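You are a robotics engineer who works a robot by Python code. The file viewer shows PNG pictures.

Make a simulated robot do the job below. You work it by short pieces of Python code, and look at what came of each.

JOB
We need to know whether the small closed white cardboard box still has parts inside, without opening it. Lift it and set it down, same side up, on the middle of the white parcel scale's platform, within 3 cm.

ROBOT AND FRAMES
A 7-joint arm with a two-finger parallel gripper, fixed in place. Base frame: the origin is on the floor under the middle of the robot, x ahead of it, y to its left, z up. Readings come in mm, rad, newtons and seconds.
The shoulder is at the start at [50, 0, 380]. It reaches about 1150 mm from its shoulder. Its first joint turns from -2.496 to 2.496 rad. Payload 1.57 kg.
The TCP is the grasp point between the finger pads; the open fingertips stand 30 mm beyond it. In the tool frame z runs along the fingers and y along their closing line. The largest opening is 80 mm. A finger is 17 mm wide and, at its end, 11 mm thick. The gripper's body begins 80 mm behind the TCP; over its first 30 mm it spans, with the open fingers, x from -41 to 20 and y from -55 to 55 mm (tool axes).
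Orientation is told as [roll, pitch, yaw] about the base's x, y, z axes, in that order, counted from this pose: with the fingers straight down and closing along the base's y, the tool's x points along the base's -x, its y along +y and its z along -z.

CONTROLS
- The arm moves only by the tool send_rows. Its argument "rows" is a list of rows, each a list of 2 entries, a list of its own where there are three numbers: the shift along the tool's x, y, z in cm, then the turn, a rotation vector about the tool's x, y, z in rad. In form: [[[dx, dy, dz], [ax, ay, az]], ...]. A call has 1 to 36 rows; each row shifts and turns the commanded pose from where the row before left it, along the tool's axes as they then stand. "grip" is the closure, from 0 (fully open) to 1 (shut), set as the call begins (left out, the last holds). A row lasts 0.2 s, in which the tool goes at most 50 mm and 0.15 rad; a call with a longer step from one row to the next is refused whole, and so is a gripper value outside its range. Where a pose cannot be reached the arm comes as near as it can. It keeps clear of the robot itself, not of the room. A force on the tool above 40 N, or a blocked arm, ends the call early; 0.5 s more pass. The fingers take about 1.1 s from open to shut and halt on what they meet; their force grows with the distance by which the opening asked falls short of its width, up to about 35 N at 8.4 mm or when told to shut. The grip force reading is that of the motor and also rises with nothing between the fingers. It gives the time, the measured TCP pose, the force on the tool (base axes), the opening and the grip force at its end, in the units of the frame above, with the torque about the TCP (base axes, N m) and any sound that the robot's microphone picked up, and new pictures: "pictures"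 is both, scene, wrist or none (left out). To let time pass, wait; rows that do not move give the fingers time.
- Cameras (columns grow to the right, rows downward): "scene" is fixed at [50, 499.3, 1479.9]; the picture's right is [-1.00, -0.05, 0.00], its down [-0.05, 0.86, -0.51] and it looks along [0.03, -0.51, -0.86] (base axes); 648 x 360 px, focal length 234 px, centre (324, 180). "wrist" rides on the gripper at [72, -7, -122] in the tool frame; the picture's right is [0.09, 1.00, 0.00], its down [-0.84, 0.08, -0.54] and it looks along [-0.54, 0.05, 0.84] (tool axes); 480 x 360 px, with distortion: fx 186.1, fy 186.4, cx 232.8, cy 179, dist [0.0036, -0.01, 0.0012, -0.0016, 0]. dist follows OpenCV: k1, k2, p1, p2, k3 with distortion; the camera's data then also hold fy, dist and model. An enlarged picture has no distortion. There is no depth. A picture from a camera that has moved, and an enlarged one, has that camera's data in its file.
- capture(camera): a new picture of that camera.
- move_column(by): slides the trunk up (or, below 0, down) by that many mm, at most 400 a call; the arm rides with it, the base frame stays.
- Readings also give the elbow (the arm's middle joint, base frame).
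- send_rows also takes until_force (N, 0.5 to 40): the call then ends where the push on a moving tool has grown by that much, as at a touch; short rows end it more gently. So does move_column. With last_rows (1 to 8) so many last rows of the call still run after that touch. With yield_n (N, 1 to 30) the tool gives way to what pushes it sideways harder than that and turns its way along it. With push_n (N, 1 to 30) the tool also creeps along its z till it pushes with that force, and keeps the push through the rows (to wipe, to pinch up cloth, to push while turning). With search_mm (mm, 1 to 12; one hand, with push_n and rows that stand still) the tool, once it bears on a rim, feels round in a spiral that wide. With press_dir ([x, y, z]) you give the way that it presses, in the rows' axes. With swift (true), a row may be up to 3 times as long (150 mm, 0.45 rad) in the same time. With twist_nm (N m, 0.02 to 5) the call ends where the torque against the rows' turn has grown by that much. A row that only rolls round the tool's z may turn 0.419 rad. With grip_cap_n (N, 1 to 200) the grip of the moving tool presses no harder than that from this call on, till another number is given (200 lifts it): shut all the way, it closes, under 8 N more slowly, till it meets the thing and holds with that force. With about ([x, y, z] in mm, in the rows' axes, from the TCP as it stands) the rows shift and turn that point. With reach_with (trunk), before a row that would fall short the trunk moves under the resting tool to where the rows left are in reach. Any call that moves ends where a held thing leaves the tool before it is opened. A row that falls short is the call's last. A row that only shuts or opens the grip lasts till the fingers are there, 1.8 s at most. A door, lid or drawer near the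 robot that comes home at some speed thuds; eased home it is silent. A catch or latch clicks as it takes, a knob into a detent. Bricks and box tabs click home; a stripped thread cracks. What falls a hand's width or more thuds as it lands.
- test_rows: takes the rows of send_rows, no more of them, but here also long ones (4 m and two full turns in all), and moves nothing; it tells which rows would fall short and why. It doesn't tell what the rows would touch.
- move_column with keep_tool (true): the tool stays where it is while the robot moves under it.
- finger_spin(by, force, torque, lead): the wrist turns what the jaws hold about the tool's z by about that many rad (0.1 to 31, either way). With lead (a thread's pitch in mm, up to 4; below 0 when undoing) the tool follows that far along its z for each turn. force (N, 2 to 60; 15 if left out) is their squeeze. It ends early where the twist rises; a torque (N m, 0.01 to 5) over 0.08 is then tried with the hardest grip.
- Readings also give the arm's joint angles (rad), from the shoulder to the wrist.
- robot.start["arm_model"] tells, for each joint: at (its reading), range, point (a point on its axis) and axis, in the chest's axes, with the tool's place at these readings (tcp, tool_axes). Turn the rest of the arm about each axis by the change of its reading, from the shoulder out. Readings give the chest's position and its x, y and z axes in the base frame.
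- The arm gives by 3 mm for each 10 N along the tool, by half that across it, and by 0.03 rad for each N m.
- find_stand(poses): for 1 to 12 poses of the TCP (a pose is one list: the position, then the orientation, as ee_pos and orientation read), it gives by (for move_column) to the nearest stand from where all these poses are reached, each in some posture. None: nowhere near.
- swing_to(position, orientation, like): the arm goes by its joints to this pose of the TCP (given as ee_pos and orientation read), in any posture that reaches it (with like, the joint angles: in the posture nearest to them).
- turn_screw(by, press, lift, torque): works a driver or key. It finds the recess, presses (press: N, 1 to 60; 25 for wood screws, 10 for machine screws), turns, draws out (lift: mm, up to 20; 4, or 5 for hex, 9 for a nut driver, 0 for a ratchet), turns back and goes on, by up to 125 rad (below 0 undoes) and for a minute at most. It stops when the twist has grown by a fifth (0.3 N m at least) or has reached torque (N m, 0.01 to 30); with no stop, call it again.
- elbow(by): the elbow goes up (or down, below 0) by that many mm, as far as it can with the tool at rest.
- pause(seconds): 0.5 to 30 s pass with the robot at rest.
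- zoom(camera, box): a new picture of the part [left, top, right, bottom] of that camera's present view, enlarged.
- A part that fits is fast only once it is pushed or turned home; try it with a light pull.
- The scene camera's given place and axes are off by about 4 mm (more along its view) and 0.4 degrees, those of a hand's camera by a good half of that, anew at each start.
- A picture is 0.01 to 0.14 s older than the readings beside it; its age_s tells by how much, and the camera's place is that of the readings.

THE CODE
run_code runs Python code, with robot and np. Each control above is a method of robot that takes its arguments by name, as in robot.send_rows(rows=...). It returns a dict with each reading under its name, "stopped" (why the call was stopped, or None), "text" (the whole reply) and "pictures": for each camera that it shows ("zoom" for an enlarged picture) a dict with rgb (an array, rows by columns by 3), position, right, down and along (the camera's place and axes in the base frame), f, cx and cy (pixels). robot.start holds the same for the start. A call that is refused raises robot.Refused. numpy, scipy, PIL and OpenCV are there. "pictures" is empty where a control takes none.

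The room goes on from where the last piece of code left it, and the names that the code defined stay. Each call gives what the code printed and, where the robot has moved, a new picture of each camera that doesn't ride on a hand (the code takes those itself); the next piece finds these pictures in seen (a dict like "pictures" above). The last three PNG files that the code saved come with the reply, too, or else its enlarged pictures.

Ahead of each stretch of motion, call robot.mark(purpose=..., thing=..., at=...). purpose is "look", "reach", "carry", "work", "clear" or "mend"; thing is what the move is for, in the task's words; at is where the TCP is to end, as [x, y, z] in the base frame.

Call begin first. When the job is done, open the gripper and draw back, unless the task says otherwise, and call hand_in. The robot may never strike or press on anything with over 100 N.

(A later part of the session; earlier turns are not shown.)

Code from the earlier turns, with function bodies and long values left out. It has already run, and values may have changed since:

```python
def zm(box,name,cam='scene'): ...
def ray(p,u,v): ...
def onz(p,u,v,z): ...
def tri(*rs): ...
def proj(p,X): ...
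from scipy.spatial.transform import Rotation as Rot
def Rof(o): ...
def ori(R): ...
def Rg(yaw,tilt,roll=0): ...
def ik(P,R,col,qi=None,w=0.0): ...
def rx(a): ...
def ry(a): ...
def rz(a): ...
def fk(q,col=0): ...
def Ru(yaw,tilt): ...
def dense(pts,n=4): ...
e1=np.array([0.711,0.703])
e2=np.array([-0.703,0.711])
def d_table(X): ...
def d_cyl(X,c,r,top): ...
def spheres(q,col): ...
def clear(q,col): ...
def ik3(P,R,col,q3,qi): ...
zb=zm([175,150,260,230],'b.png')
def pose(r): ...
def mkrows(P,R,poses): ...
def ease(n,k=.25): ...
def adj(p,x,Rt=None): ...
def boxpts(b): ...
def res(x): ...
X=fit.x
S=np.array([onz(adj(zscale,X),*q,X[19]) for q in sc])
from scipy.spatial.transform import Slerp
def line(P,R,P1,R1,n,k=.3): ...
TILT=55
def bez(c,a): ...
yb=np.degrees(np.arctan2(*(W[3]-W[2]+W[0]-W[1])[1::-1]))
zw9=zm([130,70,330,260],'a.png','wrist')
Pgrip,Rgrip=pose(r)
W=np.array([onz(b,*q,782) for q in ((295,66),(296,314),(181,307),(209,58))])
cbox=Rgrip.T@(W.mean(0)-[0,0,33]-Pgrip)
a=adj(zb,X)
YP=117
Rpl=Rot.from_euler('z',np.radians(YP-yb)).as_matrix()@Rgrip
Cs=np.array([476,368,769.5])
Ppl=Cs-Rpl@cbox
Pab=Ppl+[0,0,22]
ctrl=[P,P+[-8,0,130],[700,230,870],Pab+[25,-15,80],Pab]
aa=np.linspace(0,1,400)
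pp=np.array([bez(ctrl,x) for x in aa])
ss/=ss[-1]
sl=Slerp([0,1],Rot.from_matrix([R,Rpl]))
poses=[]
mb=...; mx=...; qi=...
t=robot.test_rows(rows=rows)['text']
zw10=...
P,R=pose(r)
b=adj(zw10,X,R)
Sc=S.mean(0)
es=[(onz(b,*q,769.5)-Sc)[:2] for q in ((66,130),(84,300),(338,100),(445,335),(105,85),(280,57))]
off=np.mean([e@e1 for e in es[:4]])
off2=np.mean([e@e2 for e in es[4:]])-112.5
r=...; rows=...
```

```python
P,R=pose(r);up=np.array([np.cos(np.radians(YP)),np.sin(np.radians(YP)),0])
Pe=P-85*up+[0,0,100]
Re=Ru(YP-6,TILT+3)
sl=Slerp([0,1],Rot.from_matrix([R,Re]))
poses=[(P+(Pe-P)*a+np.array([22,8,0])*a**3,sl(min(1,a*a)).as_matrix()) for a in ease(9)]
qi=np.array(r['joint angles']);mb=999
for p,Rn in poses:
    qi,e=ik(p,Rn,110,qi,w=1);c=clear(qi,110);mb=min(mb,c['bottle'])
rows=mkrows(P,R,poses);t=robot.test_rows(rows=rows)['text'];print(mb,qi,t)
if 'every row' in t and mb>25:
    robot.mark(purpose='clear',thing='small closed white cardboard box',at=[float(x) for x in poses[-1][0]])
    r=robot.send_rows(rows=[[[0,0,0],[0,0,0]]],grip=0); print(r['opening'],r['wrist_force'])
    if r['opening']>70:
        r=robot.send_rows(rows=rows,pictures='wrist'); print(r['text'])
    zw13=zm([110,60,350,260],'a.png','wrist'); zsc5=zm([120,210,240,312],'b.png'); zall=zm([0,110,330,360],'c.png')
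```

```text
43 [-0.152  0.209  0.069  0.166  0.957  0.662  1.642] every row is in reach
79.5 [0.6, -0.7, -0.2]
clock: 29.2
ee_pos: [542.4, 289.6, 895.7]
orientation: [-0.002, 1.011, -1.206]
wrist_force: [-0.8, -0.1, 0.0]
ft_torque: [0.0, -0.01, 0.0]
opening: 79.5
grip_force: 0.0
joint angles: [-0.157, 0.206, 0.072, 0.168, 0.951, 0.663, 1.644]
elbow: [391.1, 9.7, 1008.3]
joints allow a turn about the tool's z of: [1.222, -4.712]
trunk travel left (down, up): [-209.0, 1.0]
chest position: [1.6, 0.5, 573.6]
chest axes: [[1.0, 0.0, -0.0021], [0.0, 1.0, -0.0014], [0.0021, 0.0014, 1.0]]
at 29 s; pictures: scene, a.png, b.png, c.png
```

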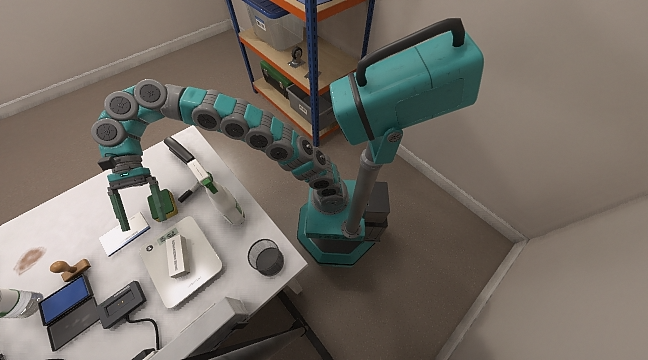

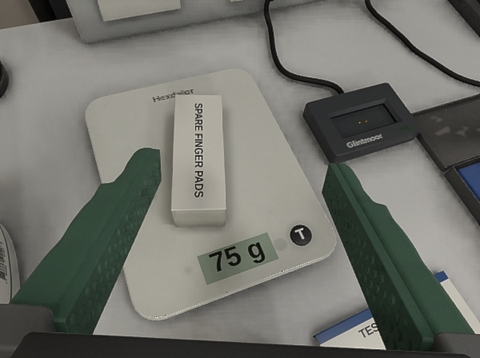

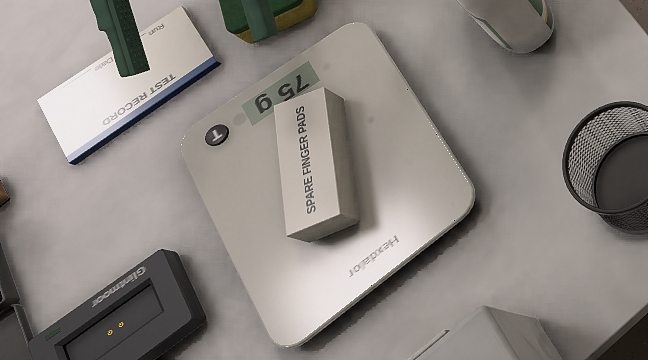

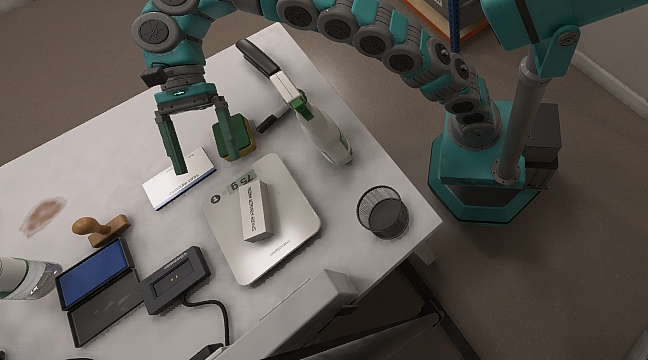

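```python
P,R=pose(r);a=adj(zsc5,X);b=adj(zw13,X,R)
Bs=np.array([onz(a,*q,801) for q in ((273,106),(324,87),(341,214),(287,235))]).mean(0)
Bw=np.array([onz(b,*q,801) for q in ((174,95),(221,95),(226,209),(171,210))]).mean(0)
Sw=np.array([onz(b,*q,768) for q in ((79,103),(245,62),(343,253),(139,329))]).mean(0)
print(Bs,S.mean(0),np.linalg.norm((Bs-S.mean(0))[:2]));print(Bw,Sw,np.linalg.norm((Bw-Sw)[:2]))
```

```text
[477.013 366.008 801.   ] [477.625 366.467 769.489] 0.7641624700443748
[476.089 366.561 801.   ] [478.181 366.354 768.   ] 2.10251410323187
at 29 s; pictures: none, as the robot has not moved
```

Request:
hand_in()

```text
Handed in.
```

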